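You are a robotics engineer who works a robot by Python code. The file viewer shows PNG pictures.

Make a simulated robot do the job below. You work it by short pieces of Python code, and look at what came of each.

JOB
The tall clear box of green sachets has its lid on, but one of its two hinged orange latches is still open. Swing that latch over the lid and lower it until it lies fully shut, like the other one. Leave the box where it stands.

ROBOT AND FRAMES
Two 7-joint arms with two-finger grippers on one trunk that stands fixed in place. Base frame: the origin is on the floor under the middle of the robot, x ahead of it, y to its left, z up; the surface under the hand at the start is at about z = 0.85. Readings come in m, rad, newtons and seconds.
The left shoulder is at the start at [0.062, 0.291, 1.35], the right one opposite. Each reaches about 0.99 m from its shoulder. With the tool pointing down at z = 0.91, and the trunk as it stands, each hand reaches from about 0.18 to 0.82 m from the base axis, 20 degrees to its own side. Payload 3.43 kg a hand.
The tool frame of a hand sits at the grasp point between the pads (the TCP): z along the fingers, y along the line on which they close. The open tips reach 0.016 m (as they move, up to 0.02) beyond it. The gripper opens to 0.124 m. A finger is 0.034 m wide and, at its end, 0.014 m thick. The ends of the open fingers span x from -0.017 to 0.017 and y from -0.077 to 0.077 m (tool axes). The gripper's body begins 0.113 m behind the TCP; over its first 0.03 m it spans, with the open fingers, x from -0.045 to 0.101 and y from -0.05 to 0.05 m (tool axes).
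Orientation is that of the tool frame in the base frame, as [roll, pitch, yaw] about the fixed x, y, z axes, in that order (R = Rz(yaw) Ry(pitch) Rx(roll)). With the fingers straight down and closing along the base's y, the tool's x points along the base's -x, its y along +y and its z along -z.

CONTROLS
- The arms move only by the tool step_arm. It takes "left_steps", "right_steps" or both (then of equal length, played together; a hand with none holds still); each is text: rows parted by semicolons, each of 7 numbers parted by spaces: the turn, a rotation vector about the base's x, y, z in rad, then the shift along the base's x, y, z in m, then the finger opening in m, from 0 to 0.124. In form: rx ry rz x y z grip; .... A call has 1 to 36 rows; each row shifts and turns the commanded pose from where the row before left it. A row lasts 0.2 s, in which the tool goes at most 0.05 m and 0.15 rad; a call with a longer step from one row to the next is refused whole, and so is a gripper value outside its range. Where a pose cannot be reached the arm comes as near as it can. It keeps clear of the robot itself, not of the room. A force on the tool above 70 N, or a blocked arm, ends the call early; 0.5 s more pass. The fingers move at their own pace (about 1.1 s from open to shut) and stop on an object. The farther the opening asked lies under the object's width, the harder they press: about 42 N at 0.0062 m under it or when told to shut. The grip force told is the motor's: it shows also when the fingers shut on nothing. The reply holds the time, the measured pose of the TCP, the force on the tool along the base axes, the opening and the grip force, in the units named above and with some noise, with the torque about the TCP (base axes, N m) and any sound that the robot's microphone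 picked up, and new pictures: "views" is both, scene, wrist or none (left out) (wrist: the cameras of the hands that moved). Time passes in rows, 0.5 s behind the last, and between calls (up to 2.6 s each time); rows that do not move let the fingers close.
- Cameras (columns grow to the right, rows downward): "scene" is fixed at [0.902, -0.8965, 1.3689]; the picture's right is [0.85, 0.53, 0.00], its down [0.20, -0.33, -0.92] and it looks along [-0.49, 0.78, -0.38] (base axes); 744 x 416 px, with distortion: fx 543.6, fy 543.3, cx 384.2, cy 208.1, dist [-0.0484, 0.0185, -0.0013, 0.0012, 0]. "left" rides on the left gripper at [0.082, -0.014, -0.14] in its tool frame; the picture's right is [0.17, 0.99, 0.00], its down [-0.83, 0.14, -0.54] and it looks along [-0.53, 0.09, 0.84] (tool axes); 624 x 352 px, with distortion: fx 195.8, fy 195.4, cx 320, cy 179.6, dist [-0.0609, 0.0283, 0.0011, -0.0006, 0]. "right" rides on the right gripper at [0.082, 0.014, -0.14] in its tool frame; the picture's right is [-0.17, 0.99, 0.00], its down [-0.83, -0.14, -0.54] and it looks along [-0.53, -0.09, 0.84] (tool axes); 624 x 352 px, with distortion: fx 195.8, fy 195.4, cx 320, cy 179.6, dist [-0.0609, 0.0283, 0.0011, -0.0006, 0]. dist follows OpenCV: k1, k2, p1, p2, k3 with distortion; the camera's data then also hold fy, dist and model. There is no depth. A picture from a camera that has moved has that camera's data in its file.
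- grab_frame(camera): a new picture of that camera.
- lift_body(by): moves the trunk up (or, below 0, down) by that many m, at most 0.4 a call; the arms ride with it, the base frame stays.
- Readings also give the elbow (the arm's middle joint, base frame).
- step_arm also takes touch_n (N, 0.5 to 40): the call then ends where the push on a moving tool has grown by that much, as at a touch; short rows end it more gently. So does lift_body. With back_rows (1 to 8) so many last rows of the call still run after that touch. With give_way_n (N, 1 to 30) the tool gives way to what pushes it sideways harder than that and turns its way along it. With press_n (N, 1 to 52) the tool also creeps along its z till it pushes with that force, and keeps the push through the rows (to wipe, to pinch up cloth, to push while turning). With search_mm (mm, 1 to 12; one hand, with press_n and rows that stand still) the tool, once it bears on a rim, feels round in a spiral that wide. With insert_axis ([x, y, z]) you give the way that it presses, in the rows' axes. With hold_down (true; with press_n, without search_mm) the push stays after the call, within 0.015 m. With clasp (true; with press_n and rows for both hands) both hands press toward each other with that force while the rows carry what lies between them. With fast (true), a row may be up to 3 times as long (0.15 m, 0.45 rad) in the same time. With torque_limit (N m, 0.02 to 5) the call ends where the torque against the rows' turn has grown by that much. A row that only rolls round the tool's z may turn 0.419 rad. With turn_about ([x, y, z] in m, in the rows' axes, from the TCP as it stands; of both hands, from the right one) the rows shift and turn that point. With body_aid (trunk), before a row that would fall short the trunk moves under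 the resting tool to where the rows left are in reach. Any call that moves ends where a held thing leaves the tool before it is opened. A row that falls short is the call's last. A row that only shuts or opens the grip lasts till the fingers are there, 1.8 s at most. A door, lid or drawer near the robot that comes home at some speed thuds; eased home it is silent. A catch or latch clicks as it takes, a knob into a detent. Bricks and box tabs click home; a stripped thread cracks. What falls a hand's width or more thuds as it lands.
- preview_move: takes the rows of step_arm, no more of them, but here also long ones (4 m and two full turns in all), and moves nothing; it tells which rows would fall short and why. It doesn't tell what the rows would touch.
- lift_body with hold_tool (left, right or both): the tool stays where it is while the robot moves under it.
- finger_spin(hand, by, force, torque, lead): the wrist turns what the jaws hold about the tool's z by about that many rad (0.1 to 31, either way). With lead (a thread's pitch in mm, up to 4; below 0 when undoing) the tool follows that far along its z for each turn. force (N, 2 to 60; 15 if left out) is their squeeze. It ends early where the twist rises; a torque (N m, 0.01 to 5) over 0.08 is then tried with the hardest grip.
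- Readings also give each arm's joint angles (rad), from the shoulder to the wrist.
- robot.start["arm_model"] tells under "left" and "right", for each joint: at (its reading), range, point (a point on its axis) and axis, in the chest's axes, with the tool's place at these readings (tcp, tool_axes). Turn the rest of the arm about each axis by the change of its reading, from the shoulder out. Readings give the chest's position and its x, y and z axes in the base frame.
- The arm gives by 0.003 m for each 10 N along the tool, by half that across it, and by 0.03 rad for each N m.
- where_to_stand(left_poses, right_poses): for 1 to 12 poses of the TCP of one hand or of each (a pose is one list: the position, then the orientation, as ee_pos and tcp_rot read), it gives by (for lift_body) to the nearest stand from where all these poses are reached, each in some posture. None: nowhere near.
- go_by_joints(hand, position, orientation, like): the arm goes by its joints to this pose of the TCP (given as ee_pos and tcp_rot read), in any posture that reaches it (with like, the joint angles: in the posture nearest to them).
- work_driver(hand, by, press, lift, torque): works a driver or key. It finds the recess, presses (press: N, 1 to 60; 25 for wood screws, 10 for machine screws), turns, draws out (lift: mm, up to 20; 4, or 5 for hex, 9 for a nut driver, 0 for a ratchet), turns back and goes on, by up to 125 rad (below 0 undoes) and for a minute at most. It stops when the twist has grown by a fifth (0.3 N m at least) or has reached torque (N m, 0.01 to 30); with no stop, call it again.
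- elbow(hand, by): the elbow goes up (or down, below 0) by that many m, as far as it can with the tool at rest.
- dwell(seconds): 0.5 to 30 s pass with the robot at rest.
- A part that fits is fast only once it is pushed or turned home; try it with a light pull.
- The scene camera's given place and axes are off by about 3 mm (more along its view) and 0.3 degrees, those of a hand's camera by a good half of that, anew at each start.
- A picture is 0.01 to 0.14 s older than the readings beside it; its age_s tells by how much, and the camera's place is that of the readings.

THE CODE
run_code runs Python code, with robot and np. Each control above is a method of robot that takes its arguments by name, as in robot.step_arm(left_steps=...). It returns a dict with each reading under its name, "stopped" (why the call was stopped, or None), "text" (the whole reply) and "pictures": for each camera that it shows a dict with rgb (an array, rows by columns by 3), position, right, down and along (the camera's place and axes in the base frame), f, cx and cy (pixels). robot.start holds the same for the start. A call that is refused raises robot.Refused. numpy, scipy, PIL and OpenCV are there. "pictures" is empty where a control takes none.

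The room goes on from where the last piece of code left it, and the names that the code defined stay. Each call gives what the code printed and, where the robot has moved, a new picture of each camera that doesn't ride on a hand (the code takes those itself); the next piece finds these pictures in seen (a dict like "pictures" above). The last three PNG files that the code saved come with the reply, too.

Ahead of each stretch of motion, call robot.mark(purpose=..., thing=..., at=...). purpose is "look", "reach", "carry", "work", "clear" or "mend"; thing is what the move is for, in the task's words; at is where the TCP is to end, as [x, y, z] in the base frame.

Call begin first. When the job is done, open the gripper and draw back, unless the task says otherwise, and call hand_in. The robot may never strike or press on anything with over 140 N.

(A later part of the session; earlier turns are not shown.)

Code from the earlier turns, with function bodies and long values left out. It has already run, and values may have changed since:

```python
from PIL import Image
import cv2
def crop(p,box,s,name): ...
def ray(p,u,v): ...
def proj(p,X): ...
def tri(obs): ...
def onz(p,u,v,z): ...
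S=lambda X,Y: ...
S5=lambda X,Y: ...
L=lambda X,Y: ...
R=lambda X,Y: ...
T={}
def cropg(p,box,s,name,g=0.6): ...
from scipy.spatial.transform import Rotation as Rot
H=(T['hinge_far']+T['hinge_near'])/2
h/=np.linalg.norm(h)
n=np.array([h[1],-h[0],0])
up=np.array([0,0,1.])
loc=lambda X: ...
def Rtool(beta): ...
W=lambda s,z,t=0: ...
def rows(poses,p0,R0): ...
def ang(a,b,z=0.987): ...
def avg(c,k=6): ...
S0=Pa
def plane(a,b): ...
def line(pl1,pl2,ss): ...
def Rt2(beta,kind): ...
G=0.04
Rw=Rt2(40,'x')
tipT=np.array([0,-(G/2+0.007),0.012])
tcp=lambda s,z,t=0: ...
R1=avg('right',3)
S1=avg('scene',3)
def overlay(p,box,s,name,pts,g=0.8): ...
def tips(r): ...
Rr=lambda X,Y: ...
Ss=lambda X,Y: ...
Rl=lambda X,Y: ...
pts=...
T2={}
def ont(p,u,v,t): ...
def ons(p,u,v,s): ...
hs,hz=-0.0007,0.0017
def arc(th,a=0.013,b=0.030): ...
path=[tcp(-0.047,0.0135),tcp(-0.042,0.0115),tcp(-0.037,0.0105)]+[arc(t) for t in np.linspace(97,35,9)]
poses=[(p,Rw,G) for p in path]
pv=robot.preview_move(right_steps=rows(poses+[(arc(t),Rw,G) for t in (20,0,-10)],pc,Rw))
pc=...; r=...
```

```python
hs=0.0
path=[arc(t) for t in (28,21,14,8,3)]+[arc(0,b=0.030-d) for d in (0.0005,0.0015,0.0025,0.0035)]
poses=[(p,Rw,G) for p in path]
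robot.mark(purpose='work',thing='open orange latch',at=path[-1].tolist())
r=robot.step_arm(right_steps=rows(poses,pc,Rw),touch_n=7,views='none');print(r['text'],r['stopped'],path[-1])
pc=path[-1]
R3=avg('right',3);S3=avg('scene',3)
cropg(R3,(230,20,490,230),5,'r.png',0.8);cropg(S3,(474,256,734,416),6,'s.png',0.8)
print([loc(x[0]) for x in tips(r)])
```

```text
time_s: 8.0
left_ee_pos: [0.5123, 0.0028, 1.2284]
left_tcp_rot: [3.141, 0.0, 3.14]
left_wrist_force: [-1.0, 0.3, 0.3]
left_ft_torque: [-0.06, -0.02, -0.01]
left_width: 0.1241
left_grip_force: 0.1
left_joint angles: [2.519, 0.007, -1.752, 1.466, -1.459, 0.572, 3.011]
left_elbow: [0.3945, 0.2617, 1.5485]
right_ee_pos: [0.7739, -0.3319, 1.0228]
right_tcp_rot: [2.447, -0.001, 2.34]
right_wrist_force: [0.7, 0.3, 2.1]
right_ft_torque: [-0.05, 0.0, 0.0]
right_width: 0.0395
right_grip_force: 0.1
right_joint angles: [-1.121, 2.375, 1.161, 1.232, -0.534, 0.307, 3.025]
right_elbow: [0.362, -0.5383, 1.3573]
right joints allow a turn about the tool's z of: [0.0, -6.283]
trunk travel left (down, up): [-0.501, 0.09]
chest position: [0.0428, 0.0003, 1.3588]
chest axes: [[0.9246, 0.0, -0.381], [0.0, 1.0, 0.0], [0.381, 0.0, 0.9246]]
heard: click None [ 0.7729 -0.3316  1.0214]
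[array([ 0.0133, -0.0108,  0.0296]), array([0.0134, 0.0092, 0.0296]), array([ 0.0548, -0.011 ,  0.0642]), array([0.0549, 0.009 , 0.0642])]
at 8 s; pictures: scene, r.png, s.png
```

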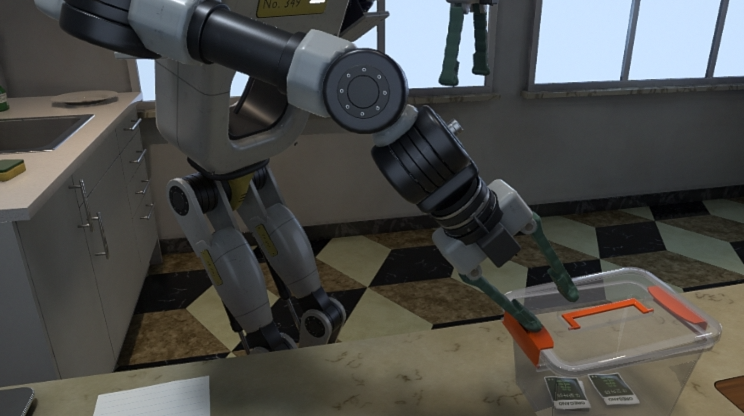

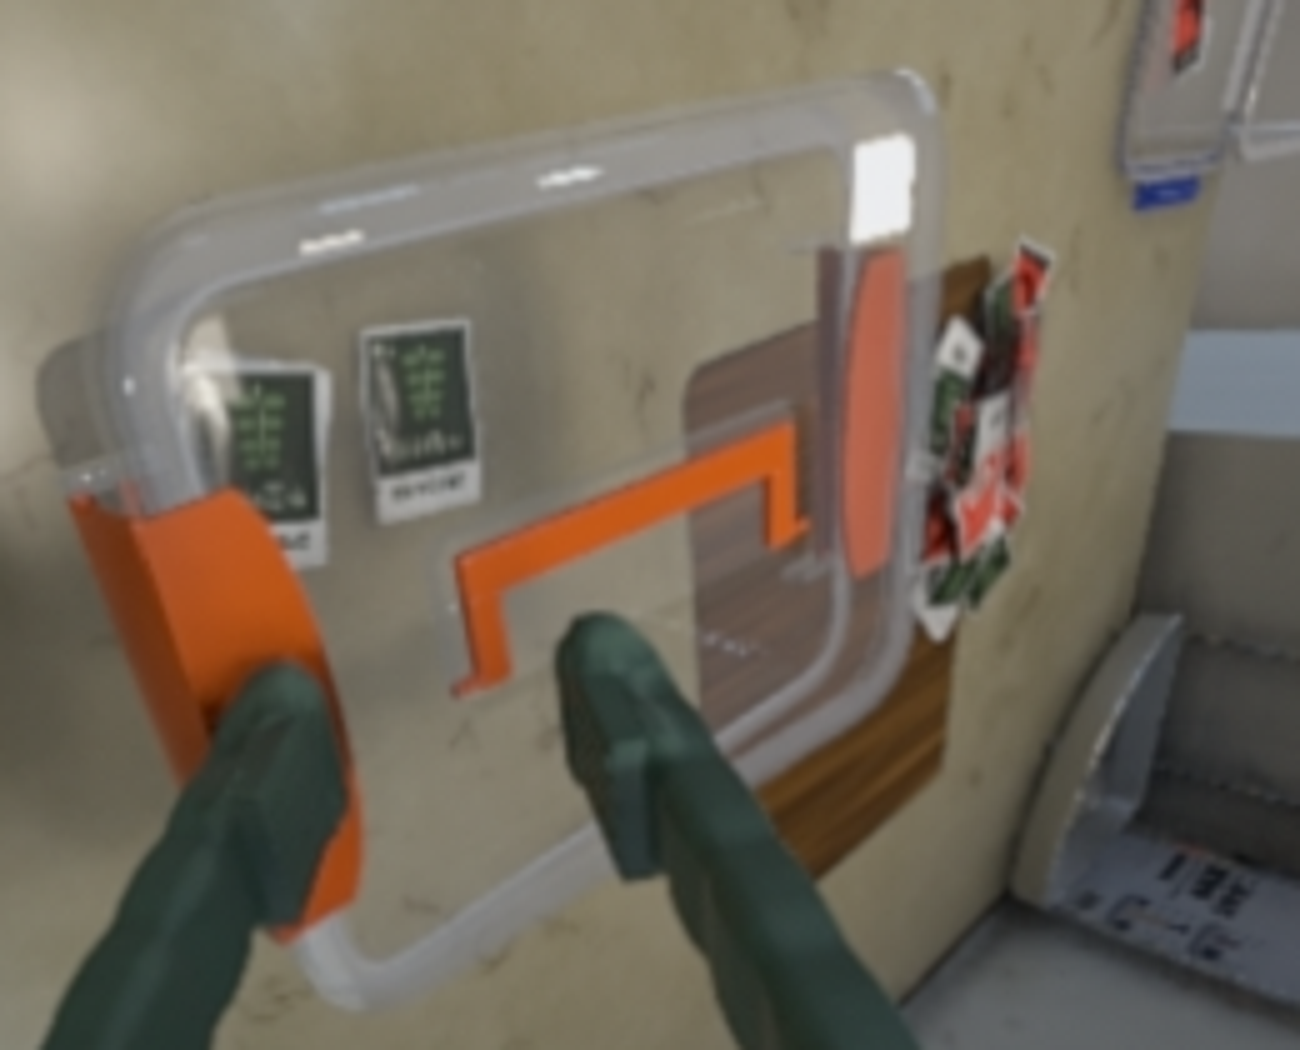

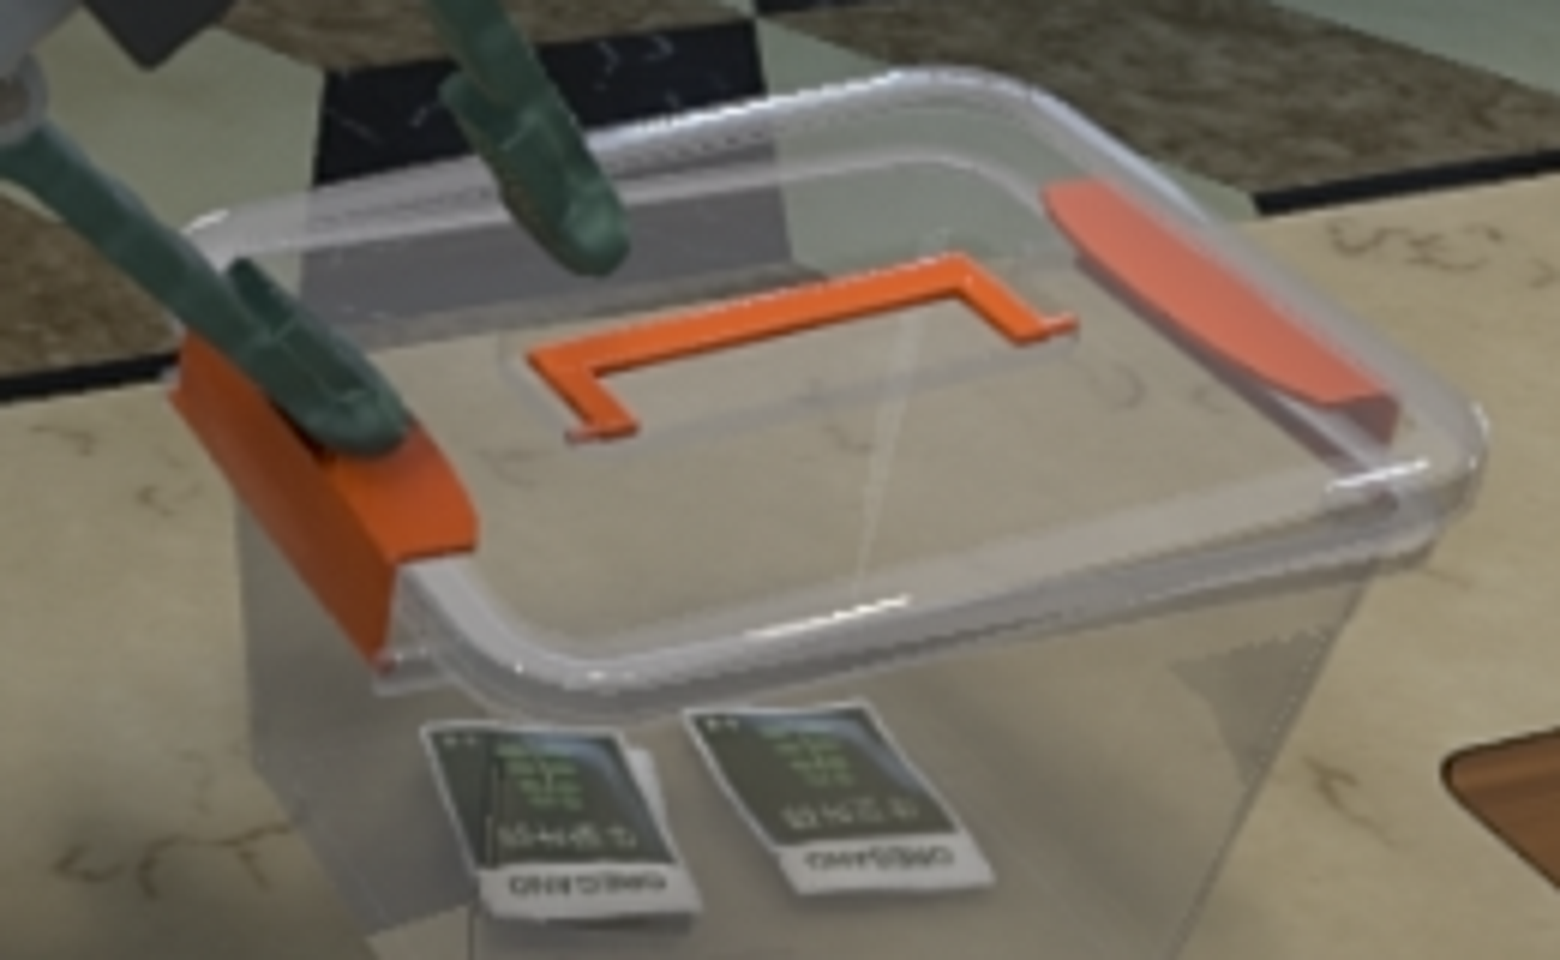

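```python
cropg(R3,(230,105,330,220),10,'r.png',0.8);cropg(S3,(494,296,574,376),14,'s.png',0.8)
Rr=lambda X,Y:(R3,230+X/5-.5,20+Y/5-.5)
Ss=lambda X,Y:(S3,474+X/6-.5,256+Y/6-.5)
pts={'elbow_far':[Ss(395,558),Rr(285,942)],
'top_far':[Ss(478,543),Rr(355,905)],
'pin_near':[Ss(176,388),Rr(78,497)],
'elbow_near':[Ss(186,330),Rr(142,518)],
'o elbow near':[Ss(1098,178),Rr(903,248)],
'o top near':[Ss(1048,187),Rr(868,252)],
'o hinge near':[Ss(1078,258),Rr(822,248)],
}
T3={}
for k,o in pts.items():
    T3[k],e=tri(o);print(k,loc(T3[k]),e)
for nm,o,t in [('R elbow',Rr(142,518),0.0442),('R top',Rr(232,488),0.0442),('R pin',Rr(78,497),0.046),('S elbow',Ss(395,558),-0.044),('S top',Ss(478,543),-0.044),('S pin',Ss(388,665),-0.047),('S o elbow',Ss(1398,393),-0.044),('S o top',Ss(1335,405),-0.044),('S o pin',Ss(1385,503),-0.047)]:
    print(nm,loc(ont(*o,t)))
```

```text
elbow_far [ 0.0012 -0.0432  0.0235] [array([-0.6,  0.3]), array([ 0.7, -0.1])]
top_far [ 0.0179 -0.0439  0.0246] [array([-0.6,  0.3]), array([ 0.7, -0.1])]
pin_near [-0.0012  0.0459  0.0032] [array([-0.1,  0. ]), array([ 0.2, -0. ])]
elbow_near [0.0004 0.0436 0.0198] [array([ 1.3, -0.4]), array([-2.2,  0.1])]
o elbow near [0.2225 0.0466 0.0243] [array([-0.2,  0.4]), array([ 0.5, -0.1])]
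o top near [0.2103 0.0478 0.0222] [array([-0.5,  0.8]), array([ 1.1, -0.3])]
o hinge near [0.2229 0.0482 0.0012] [array([-0.6,  1. ]), array([ 1.2, -0.3])]
R elbow [0.0005 0.0442 0.0244]
R top [0.0158 0.0442 0.0257]
R pin [-0.0014  0.046   0.0034]
S elbow [ 0.0014 -0.044   0.0244]
S top [ 0.0185 -0.044   0.025 ]
S pin [ 0.0013 -0.047   0.0019]
S o elbow [ 0.2237 -0.044   0.0266]
S o top [ 0.2087 -0.044   0.026 ]
S o pin [ 0.2248 -0.047   0.0016]
at 8 s; pictures: r.png, s.png
```

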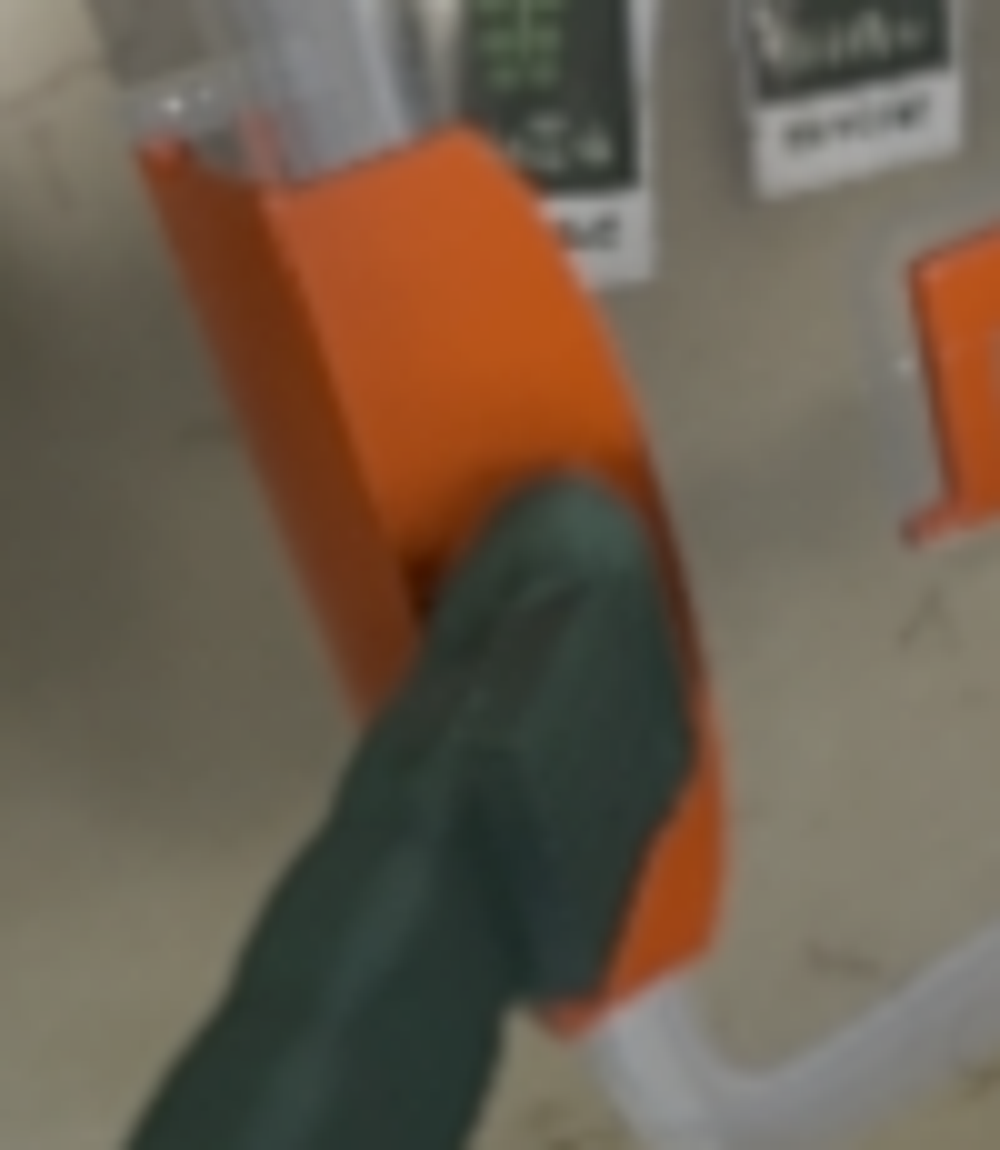

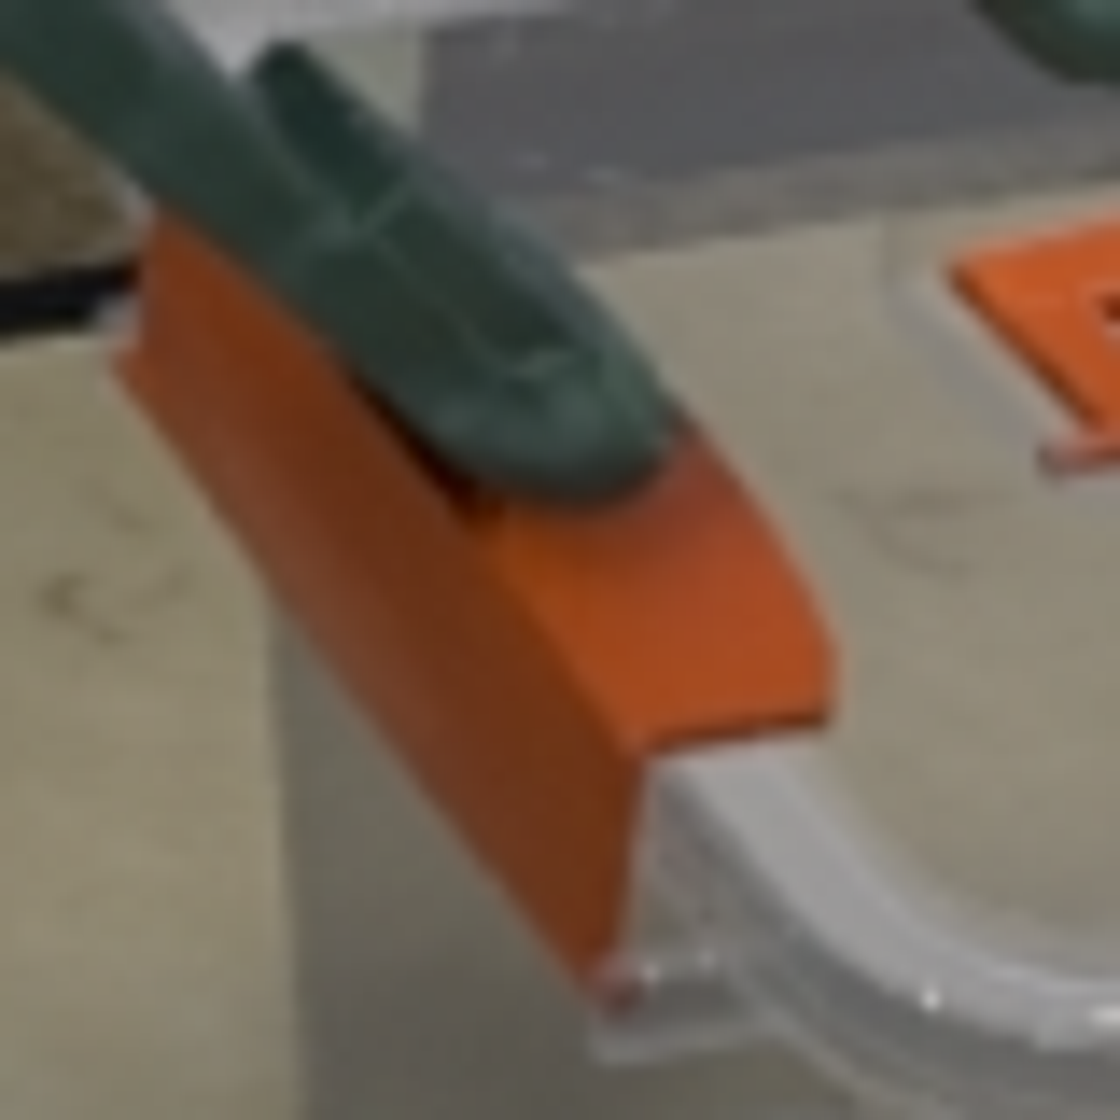

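```python
path=[pc+n*0.0002*i-up*0.0007*i for i in (1,2,3)]
robot.mark(purpose='work',thing='open orange latch',at=path[-1].tolist())
r=robot.step_arm(right_steps=rows([(p,Rw,G) for p in path],pc,Rw),touch_n=5,views='none');print(r['text'],r['stopped'],path[-1])
pc=path[-1]
R4=avg('right',3);S4=avg('scene',3)
cropg(R4,(230,105,330,220),10,'r.png',0.8);cropg(S4,(494,296,574,376),14,'s.png',0.8);cropg(S4,(474,256,734,416),6,'l.png',0.8)
print([loc(x[0]) for x in tips(r)])
```

```text
time_s: 8.9
left_ee_pos: [0.5119, 0.0026, 1.2296]
left_tcp_rot: [3.141, 0.0, 3.14]
left_wrist_force: [0.3, 0.5, 0.1]
left_ft_torque: [-0.02, -0.02, 0.0]
left_width: 0.1241
left_grip_force: 0.1
left_joint angles: [2.517, 0.007, -1.752, 1.466, -1.459, 0.572, 3.011]
left_elbow: [0.3945, 0.2617, 1.5485]
right_ee_pos: [0.7738, -0.332, 1.0224]
right_tcp_rot: [2.447, -0.001, 2.34]
right_wrist_force: [-0.6, -0.2, 6.0]
right_ft_torque: [-0.08, 0.06, -0.02]
right_width: 0.0391
right_grip_force: 0.1
right_joint angles: [-1.121, 2.377, 1.159, 1.23, -0.532, 0.307, 3.025]
right_elbow: [0.3616, -0.5355, 1.3588]
right joints allow a turn about the tool's z of: [0.0, -6.283]
trunk travel left (down, up): [-0.501, 0.09]
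chest position: [0.0424, 0.0005, 1.3588]
chest axes: [[0.9247, -0.0001, -0.3807], [0.0, 1.0, -0.0002], [0.3807, 0.0001, 0.9247]] None [ 0.7734 -0.3312  1.0193]
[array([ 0.0132, -0.0108,  0.0292]), array([0.0133, 0.0092, 0.0292]), array([ 0.0547, -0.011 ,  0.0638]), array([0.0548, 0.009 , 0.0638])]
at 9 s; pictures: scene, r.png, s.png, l.png
```

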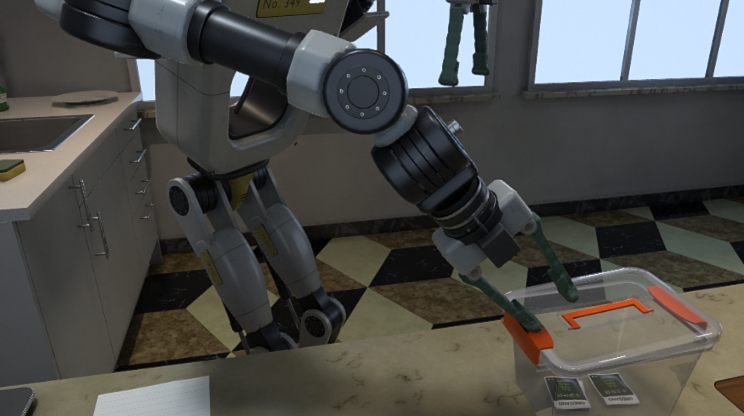

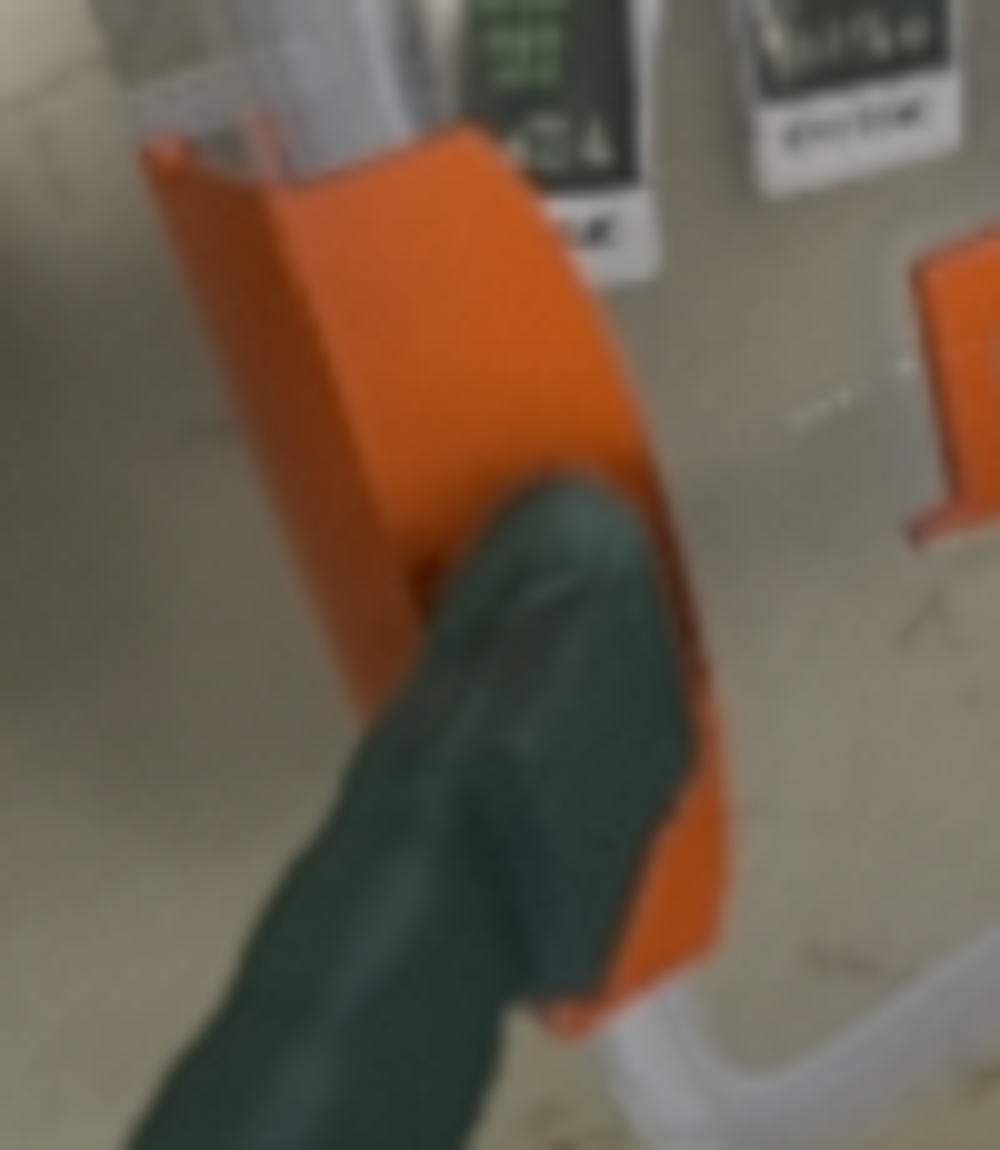

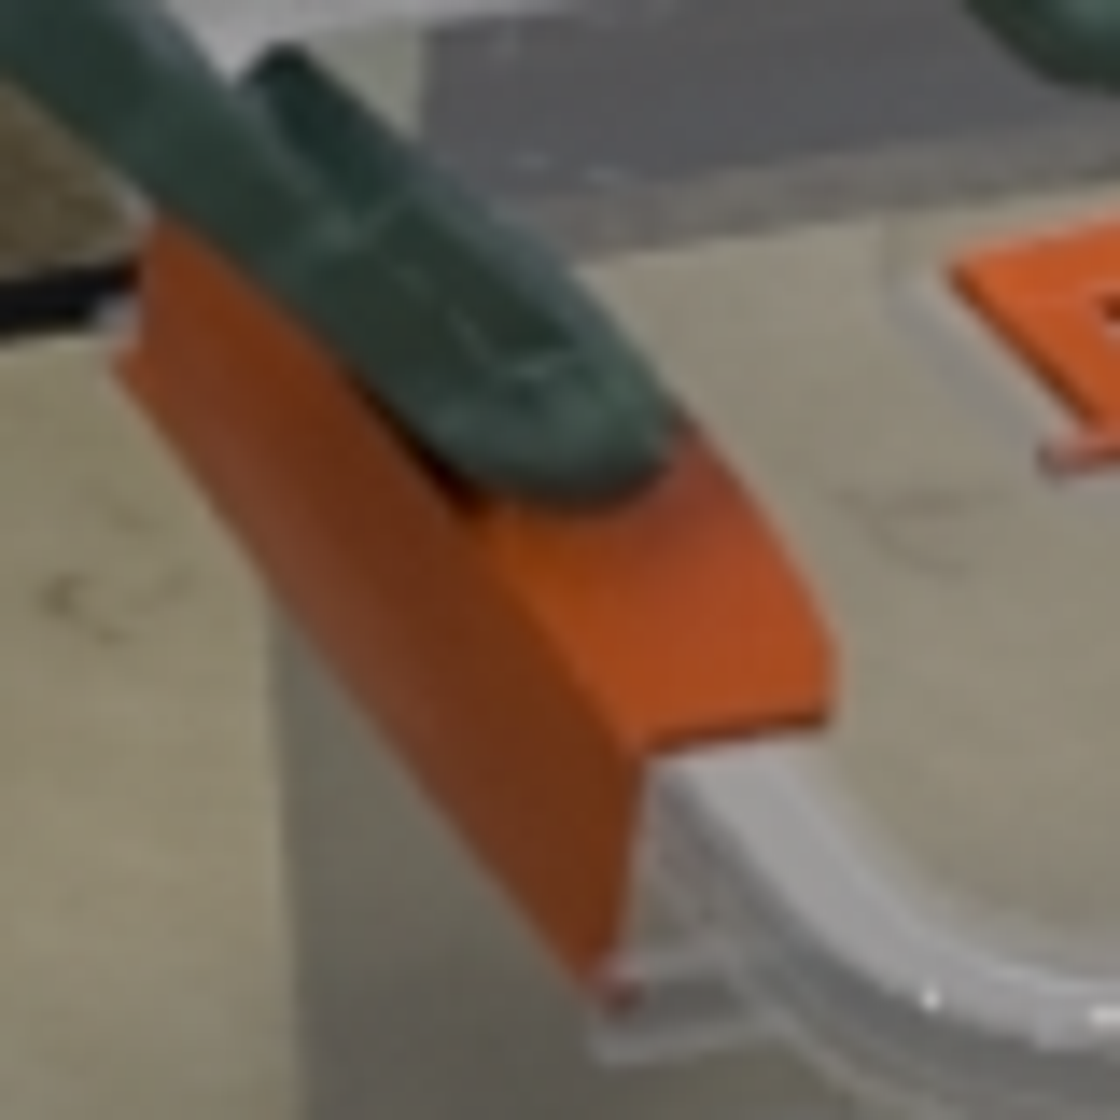

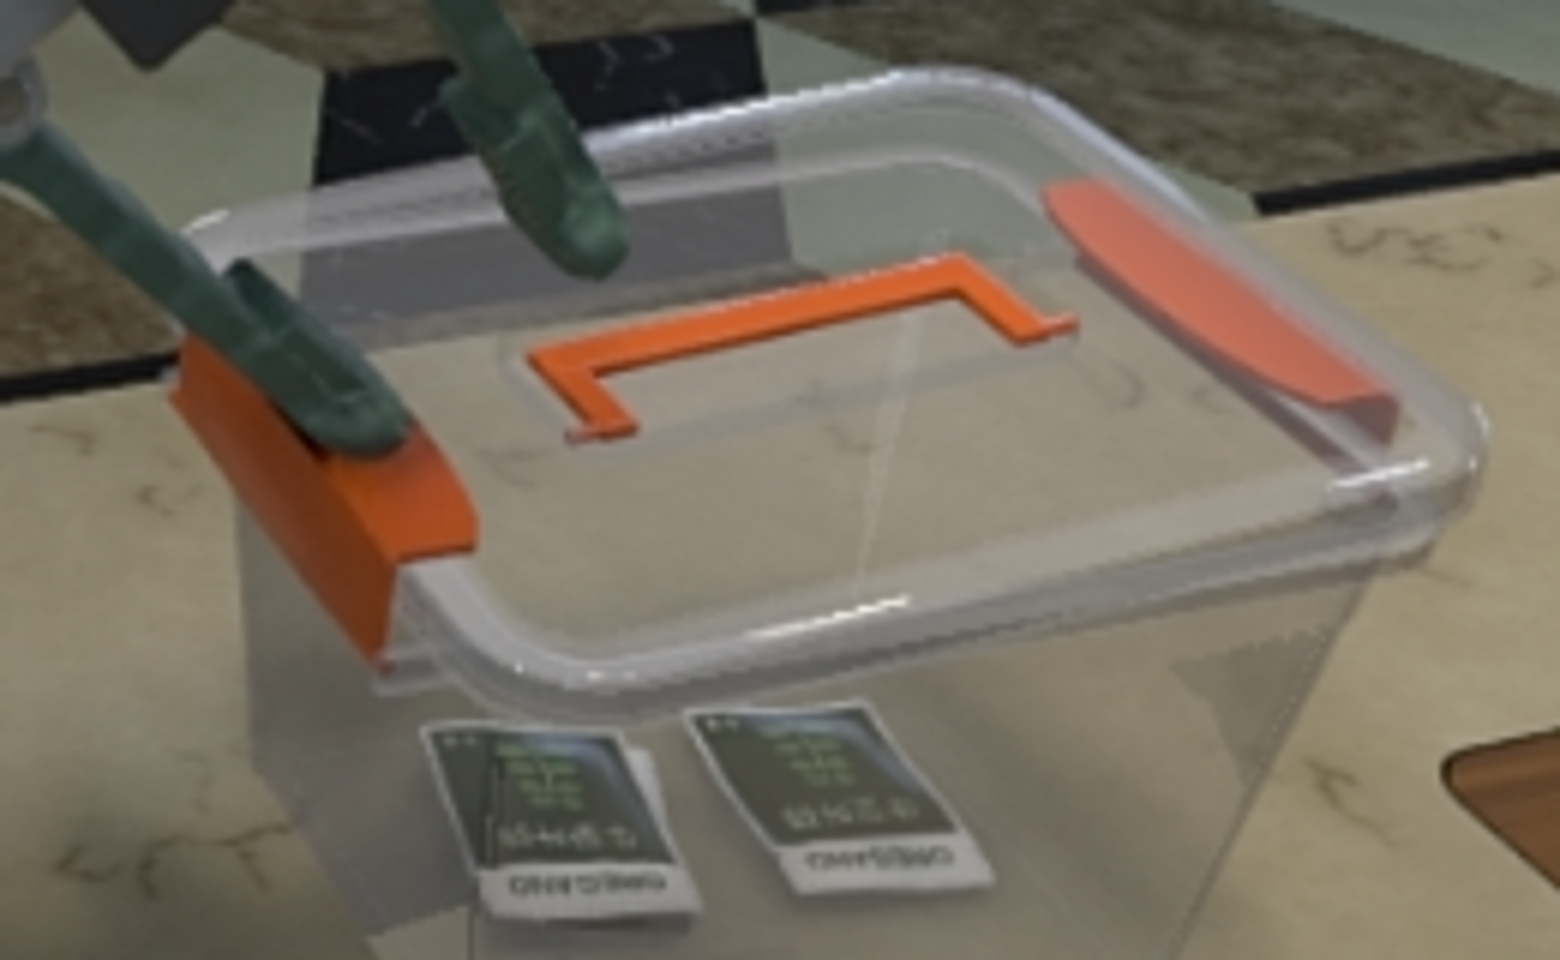

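```python
offs=[(0,0.006,G),(-0.002,0.02,G),(-0.013,0.045,0.06),(-0.033,0.075,0.085),(-0.058,0.105,0.11),(-0.082,0.13,0.124),(-0.097,0.145,0.124),(-0.102,0.15,0.124)]
poses=[(pc+n*a+up*b,Rw,g) for a,b,g in offs]
st=rows(poses,pc,Rw);pv=robot.preview_move(right_steps=st);print(pv['text'])
if 'every row' in pv['text']:
    robot.mark(purpose='clear',thing='orange latch',at=poses[-1][0].tolist())
    r=robot.step_arm(right_steps=st,views='none');print(r['text'],r['stopped'])
    R5=avg('right',3);S5a=avg('scene',4)
    cropg(R5,(0,0,624,352),2,'r.png',0.8);cropg(S5a,(494,296,574,376),14,'s.png',0.8);cropg(S5a,(474,256,734,416),6,'l.png',0.8)
```

```text
every row is in reach
time_s: 10.9
left_ee_pos: [0.513, 0.0019, 1.2281]
left_tcp_rot: [3.141, -0.001, 3.14]
left_wrist_force: [0.8, -0.6, 0.1]
left_ft_torque: [-0.03, 0.01, -0.01]
left_width: 0.1241
left_grip_force: 0.0
left_joint angles: [2.52, 0.007, -1.752, 1.466, -1.461, 0.574, 3.009]
left_elbow: [0.3945, 0.2617, 1.5485]
right_ee_pos: [0.7009, -0.4039, 1.1698]
right_tcp_rot: [2.444, 0.003, 2.342]
right_wrist_force: [0.0, 0.8, 0.3]
right_ft_torque: [0.0, -0.02, -0.02]
right_width: 0.1233
right_grip_force: 0.0
right_joint angles: [-0.819, 2.098, 1.223, 1.497, -0.848, 0.36, 2.99]
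right_elbow: [0.2706, -0.6095, 1.4175]
right joints allow a turn about the tool's z of: [0.0, -6.283]
trunk travel left (down, up): [-0.501, 0.09]
chest position: [0.0443, -0.0001, 1.3586]
chest axes: [[0.9237, -0.0001, -0.383], [0.0001, 1.0, 0.0], [0.383, 0.0, 0.9237]] None
at 11 s; pictures: scene, r.png, s.png, l.png
```

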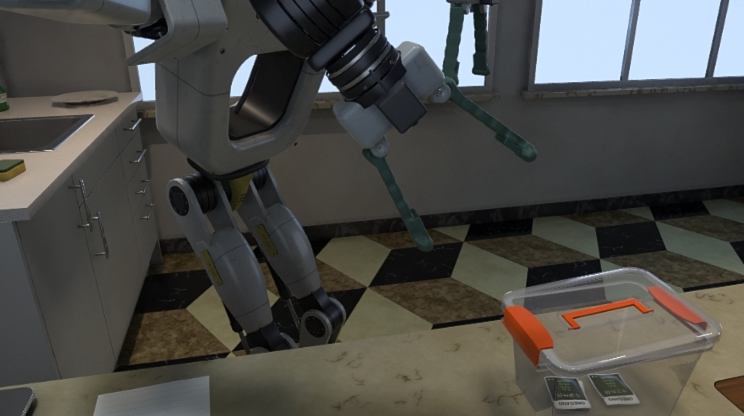

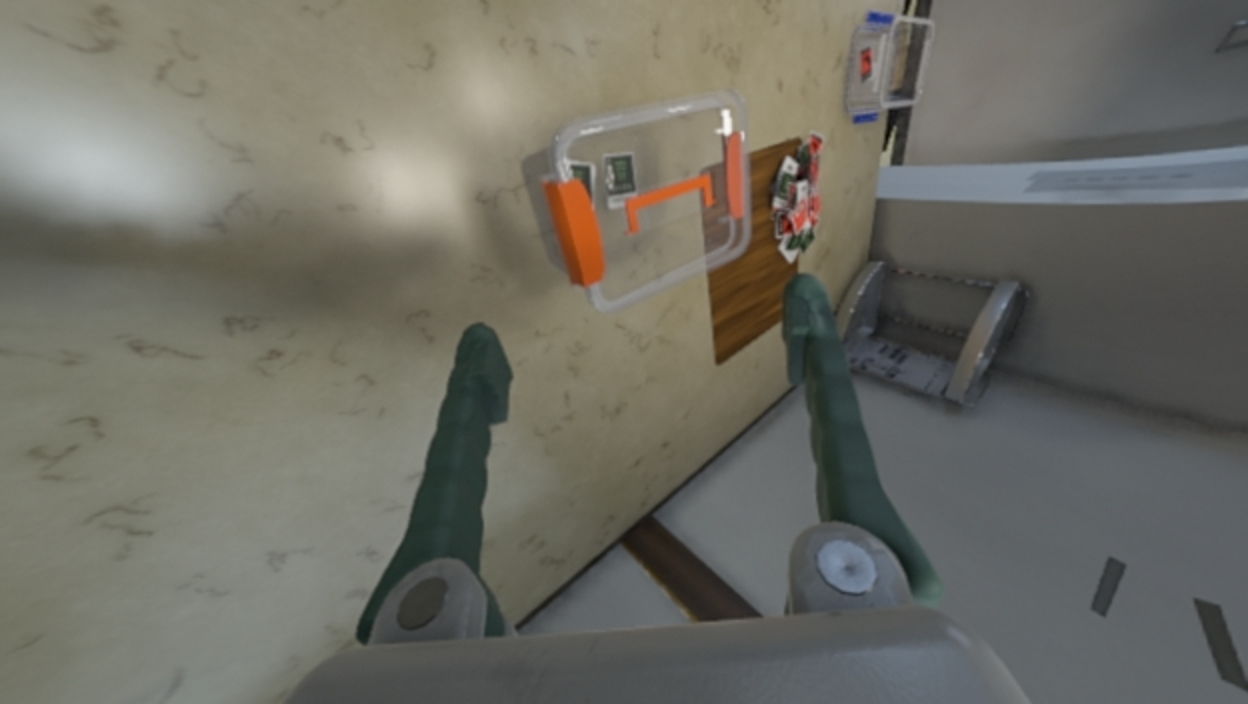

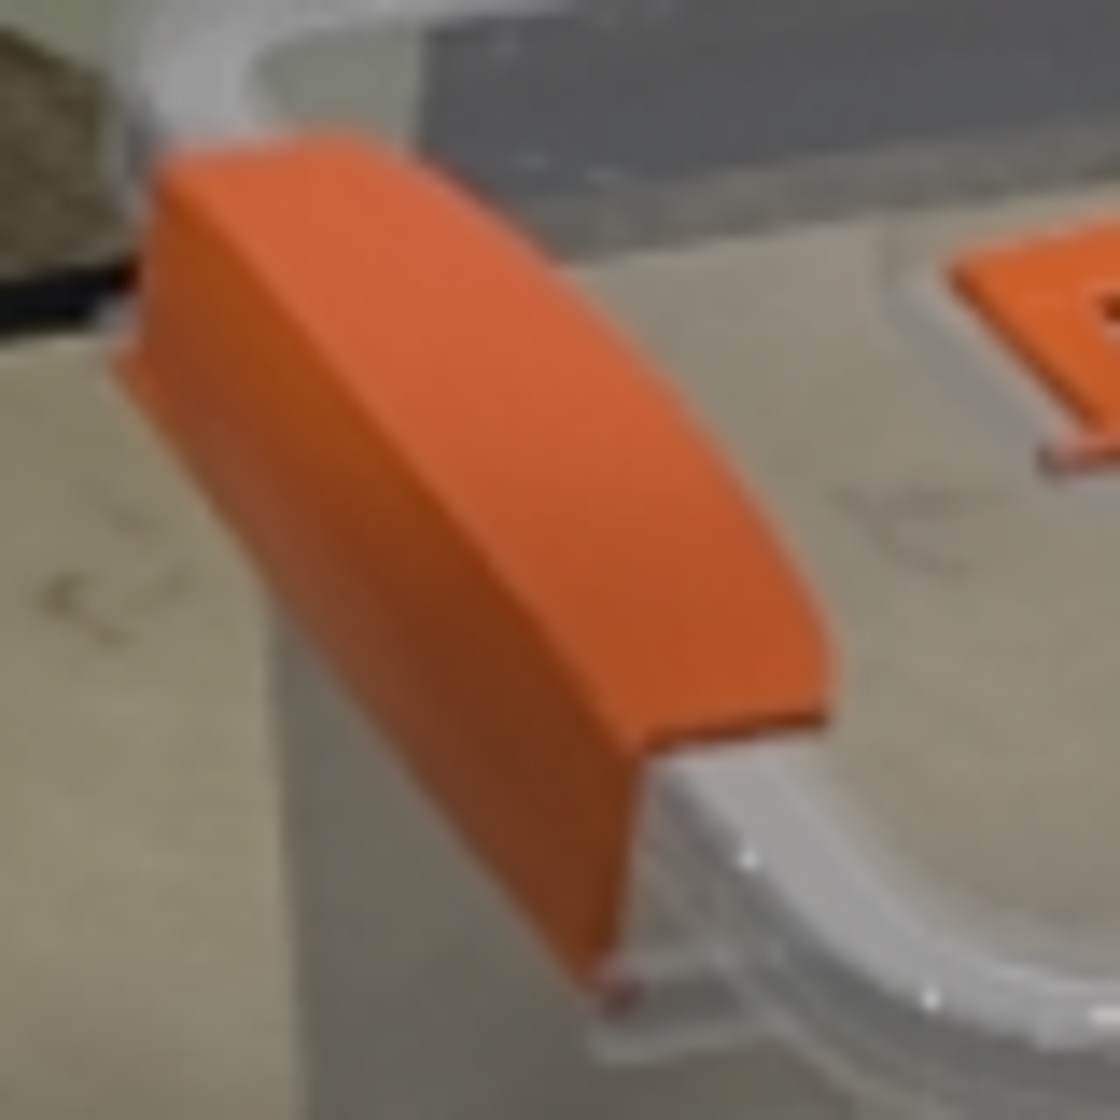

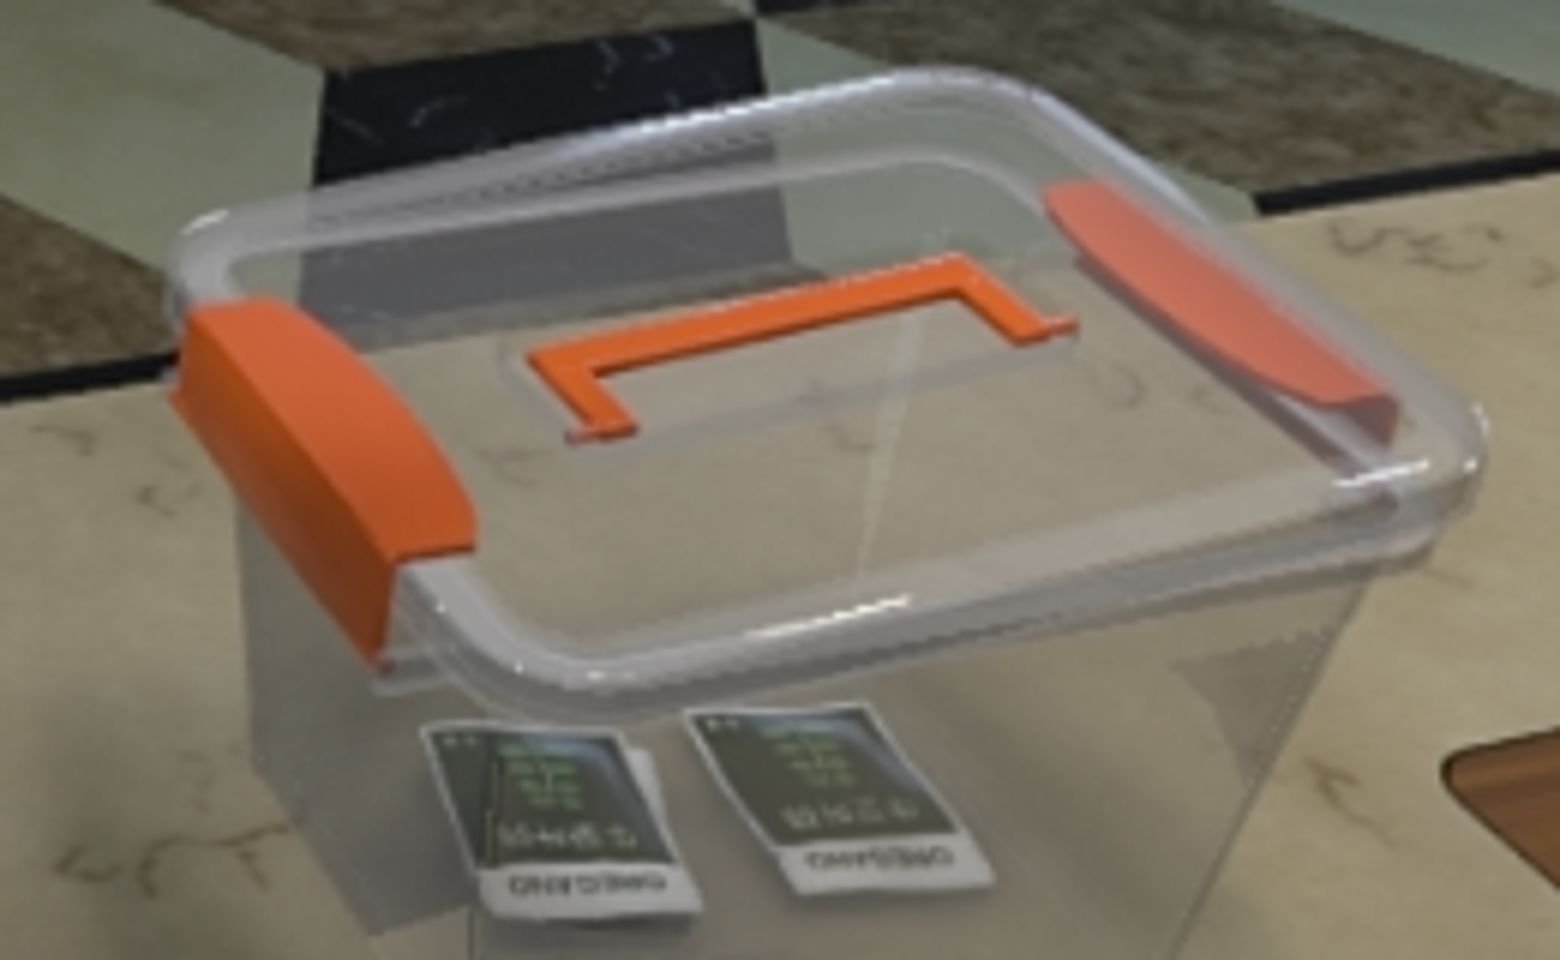

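Request:
hand_in()

```text
Handed in.
```

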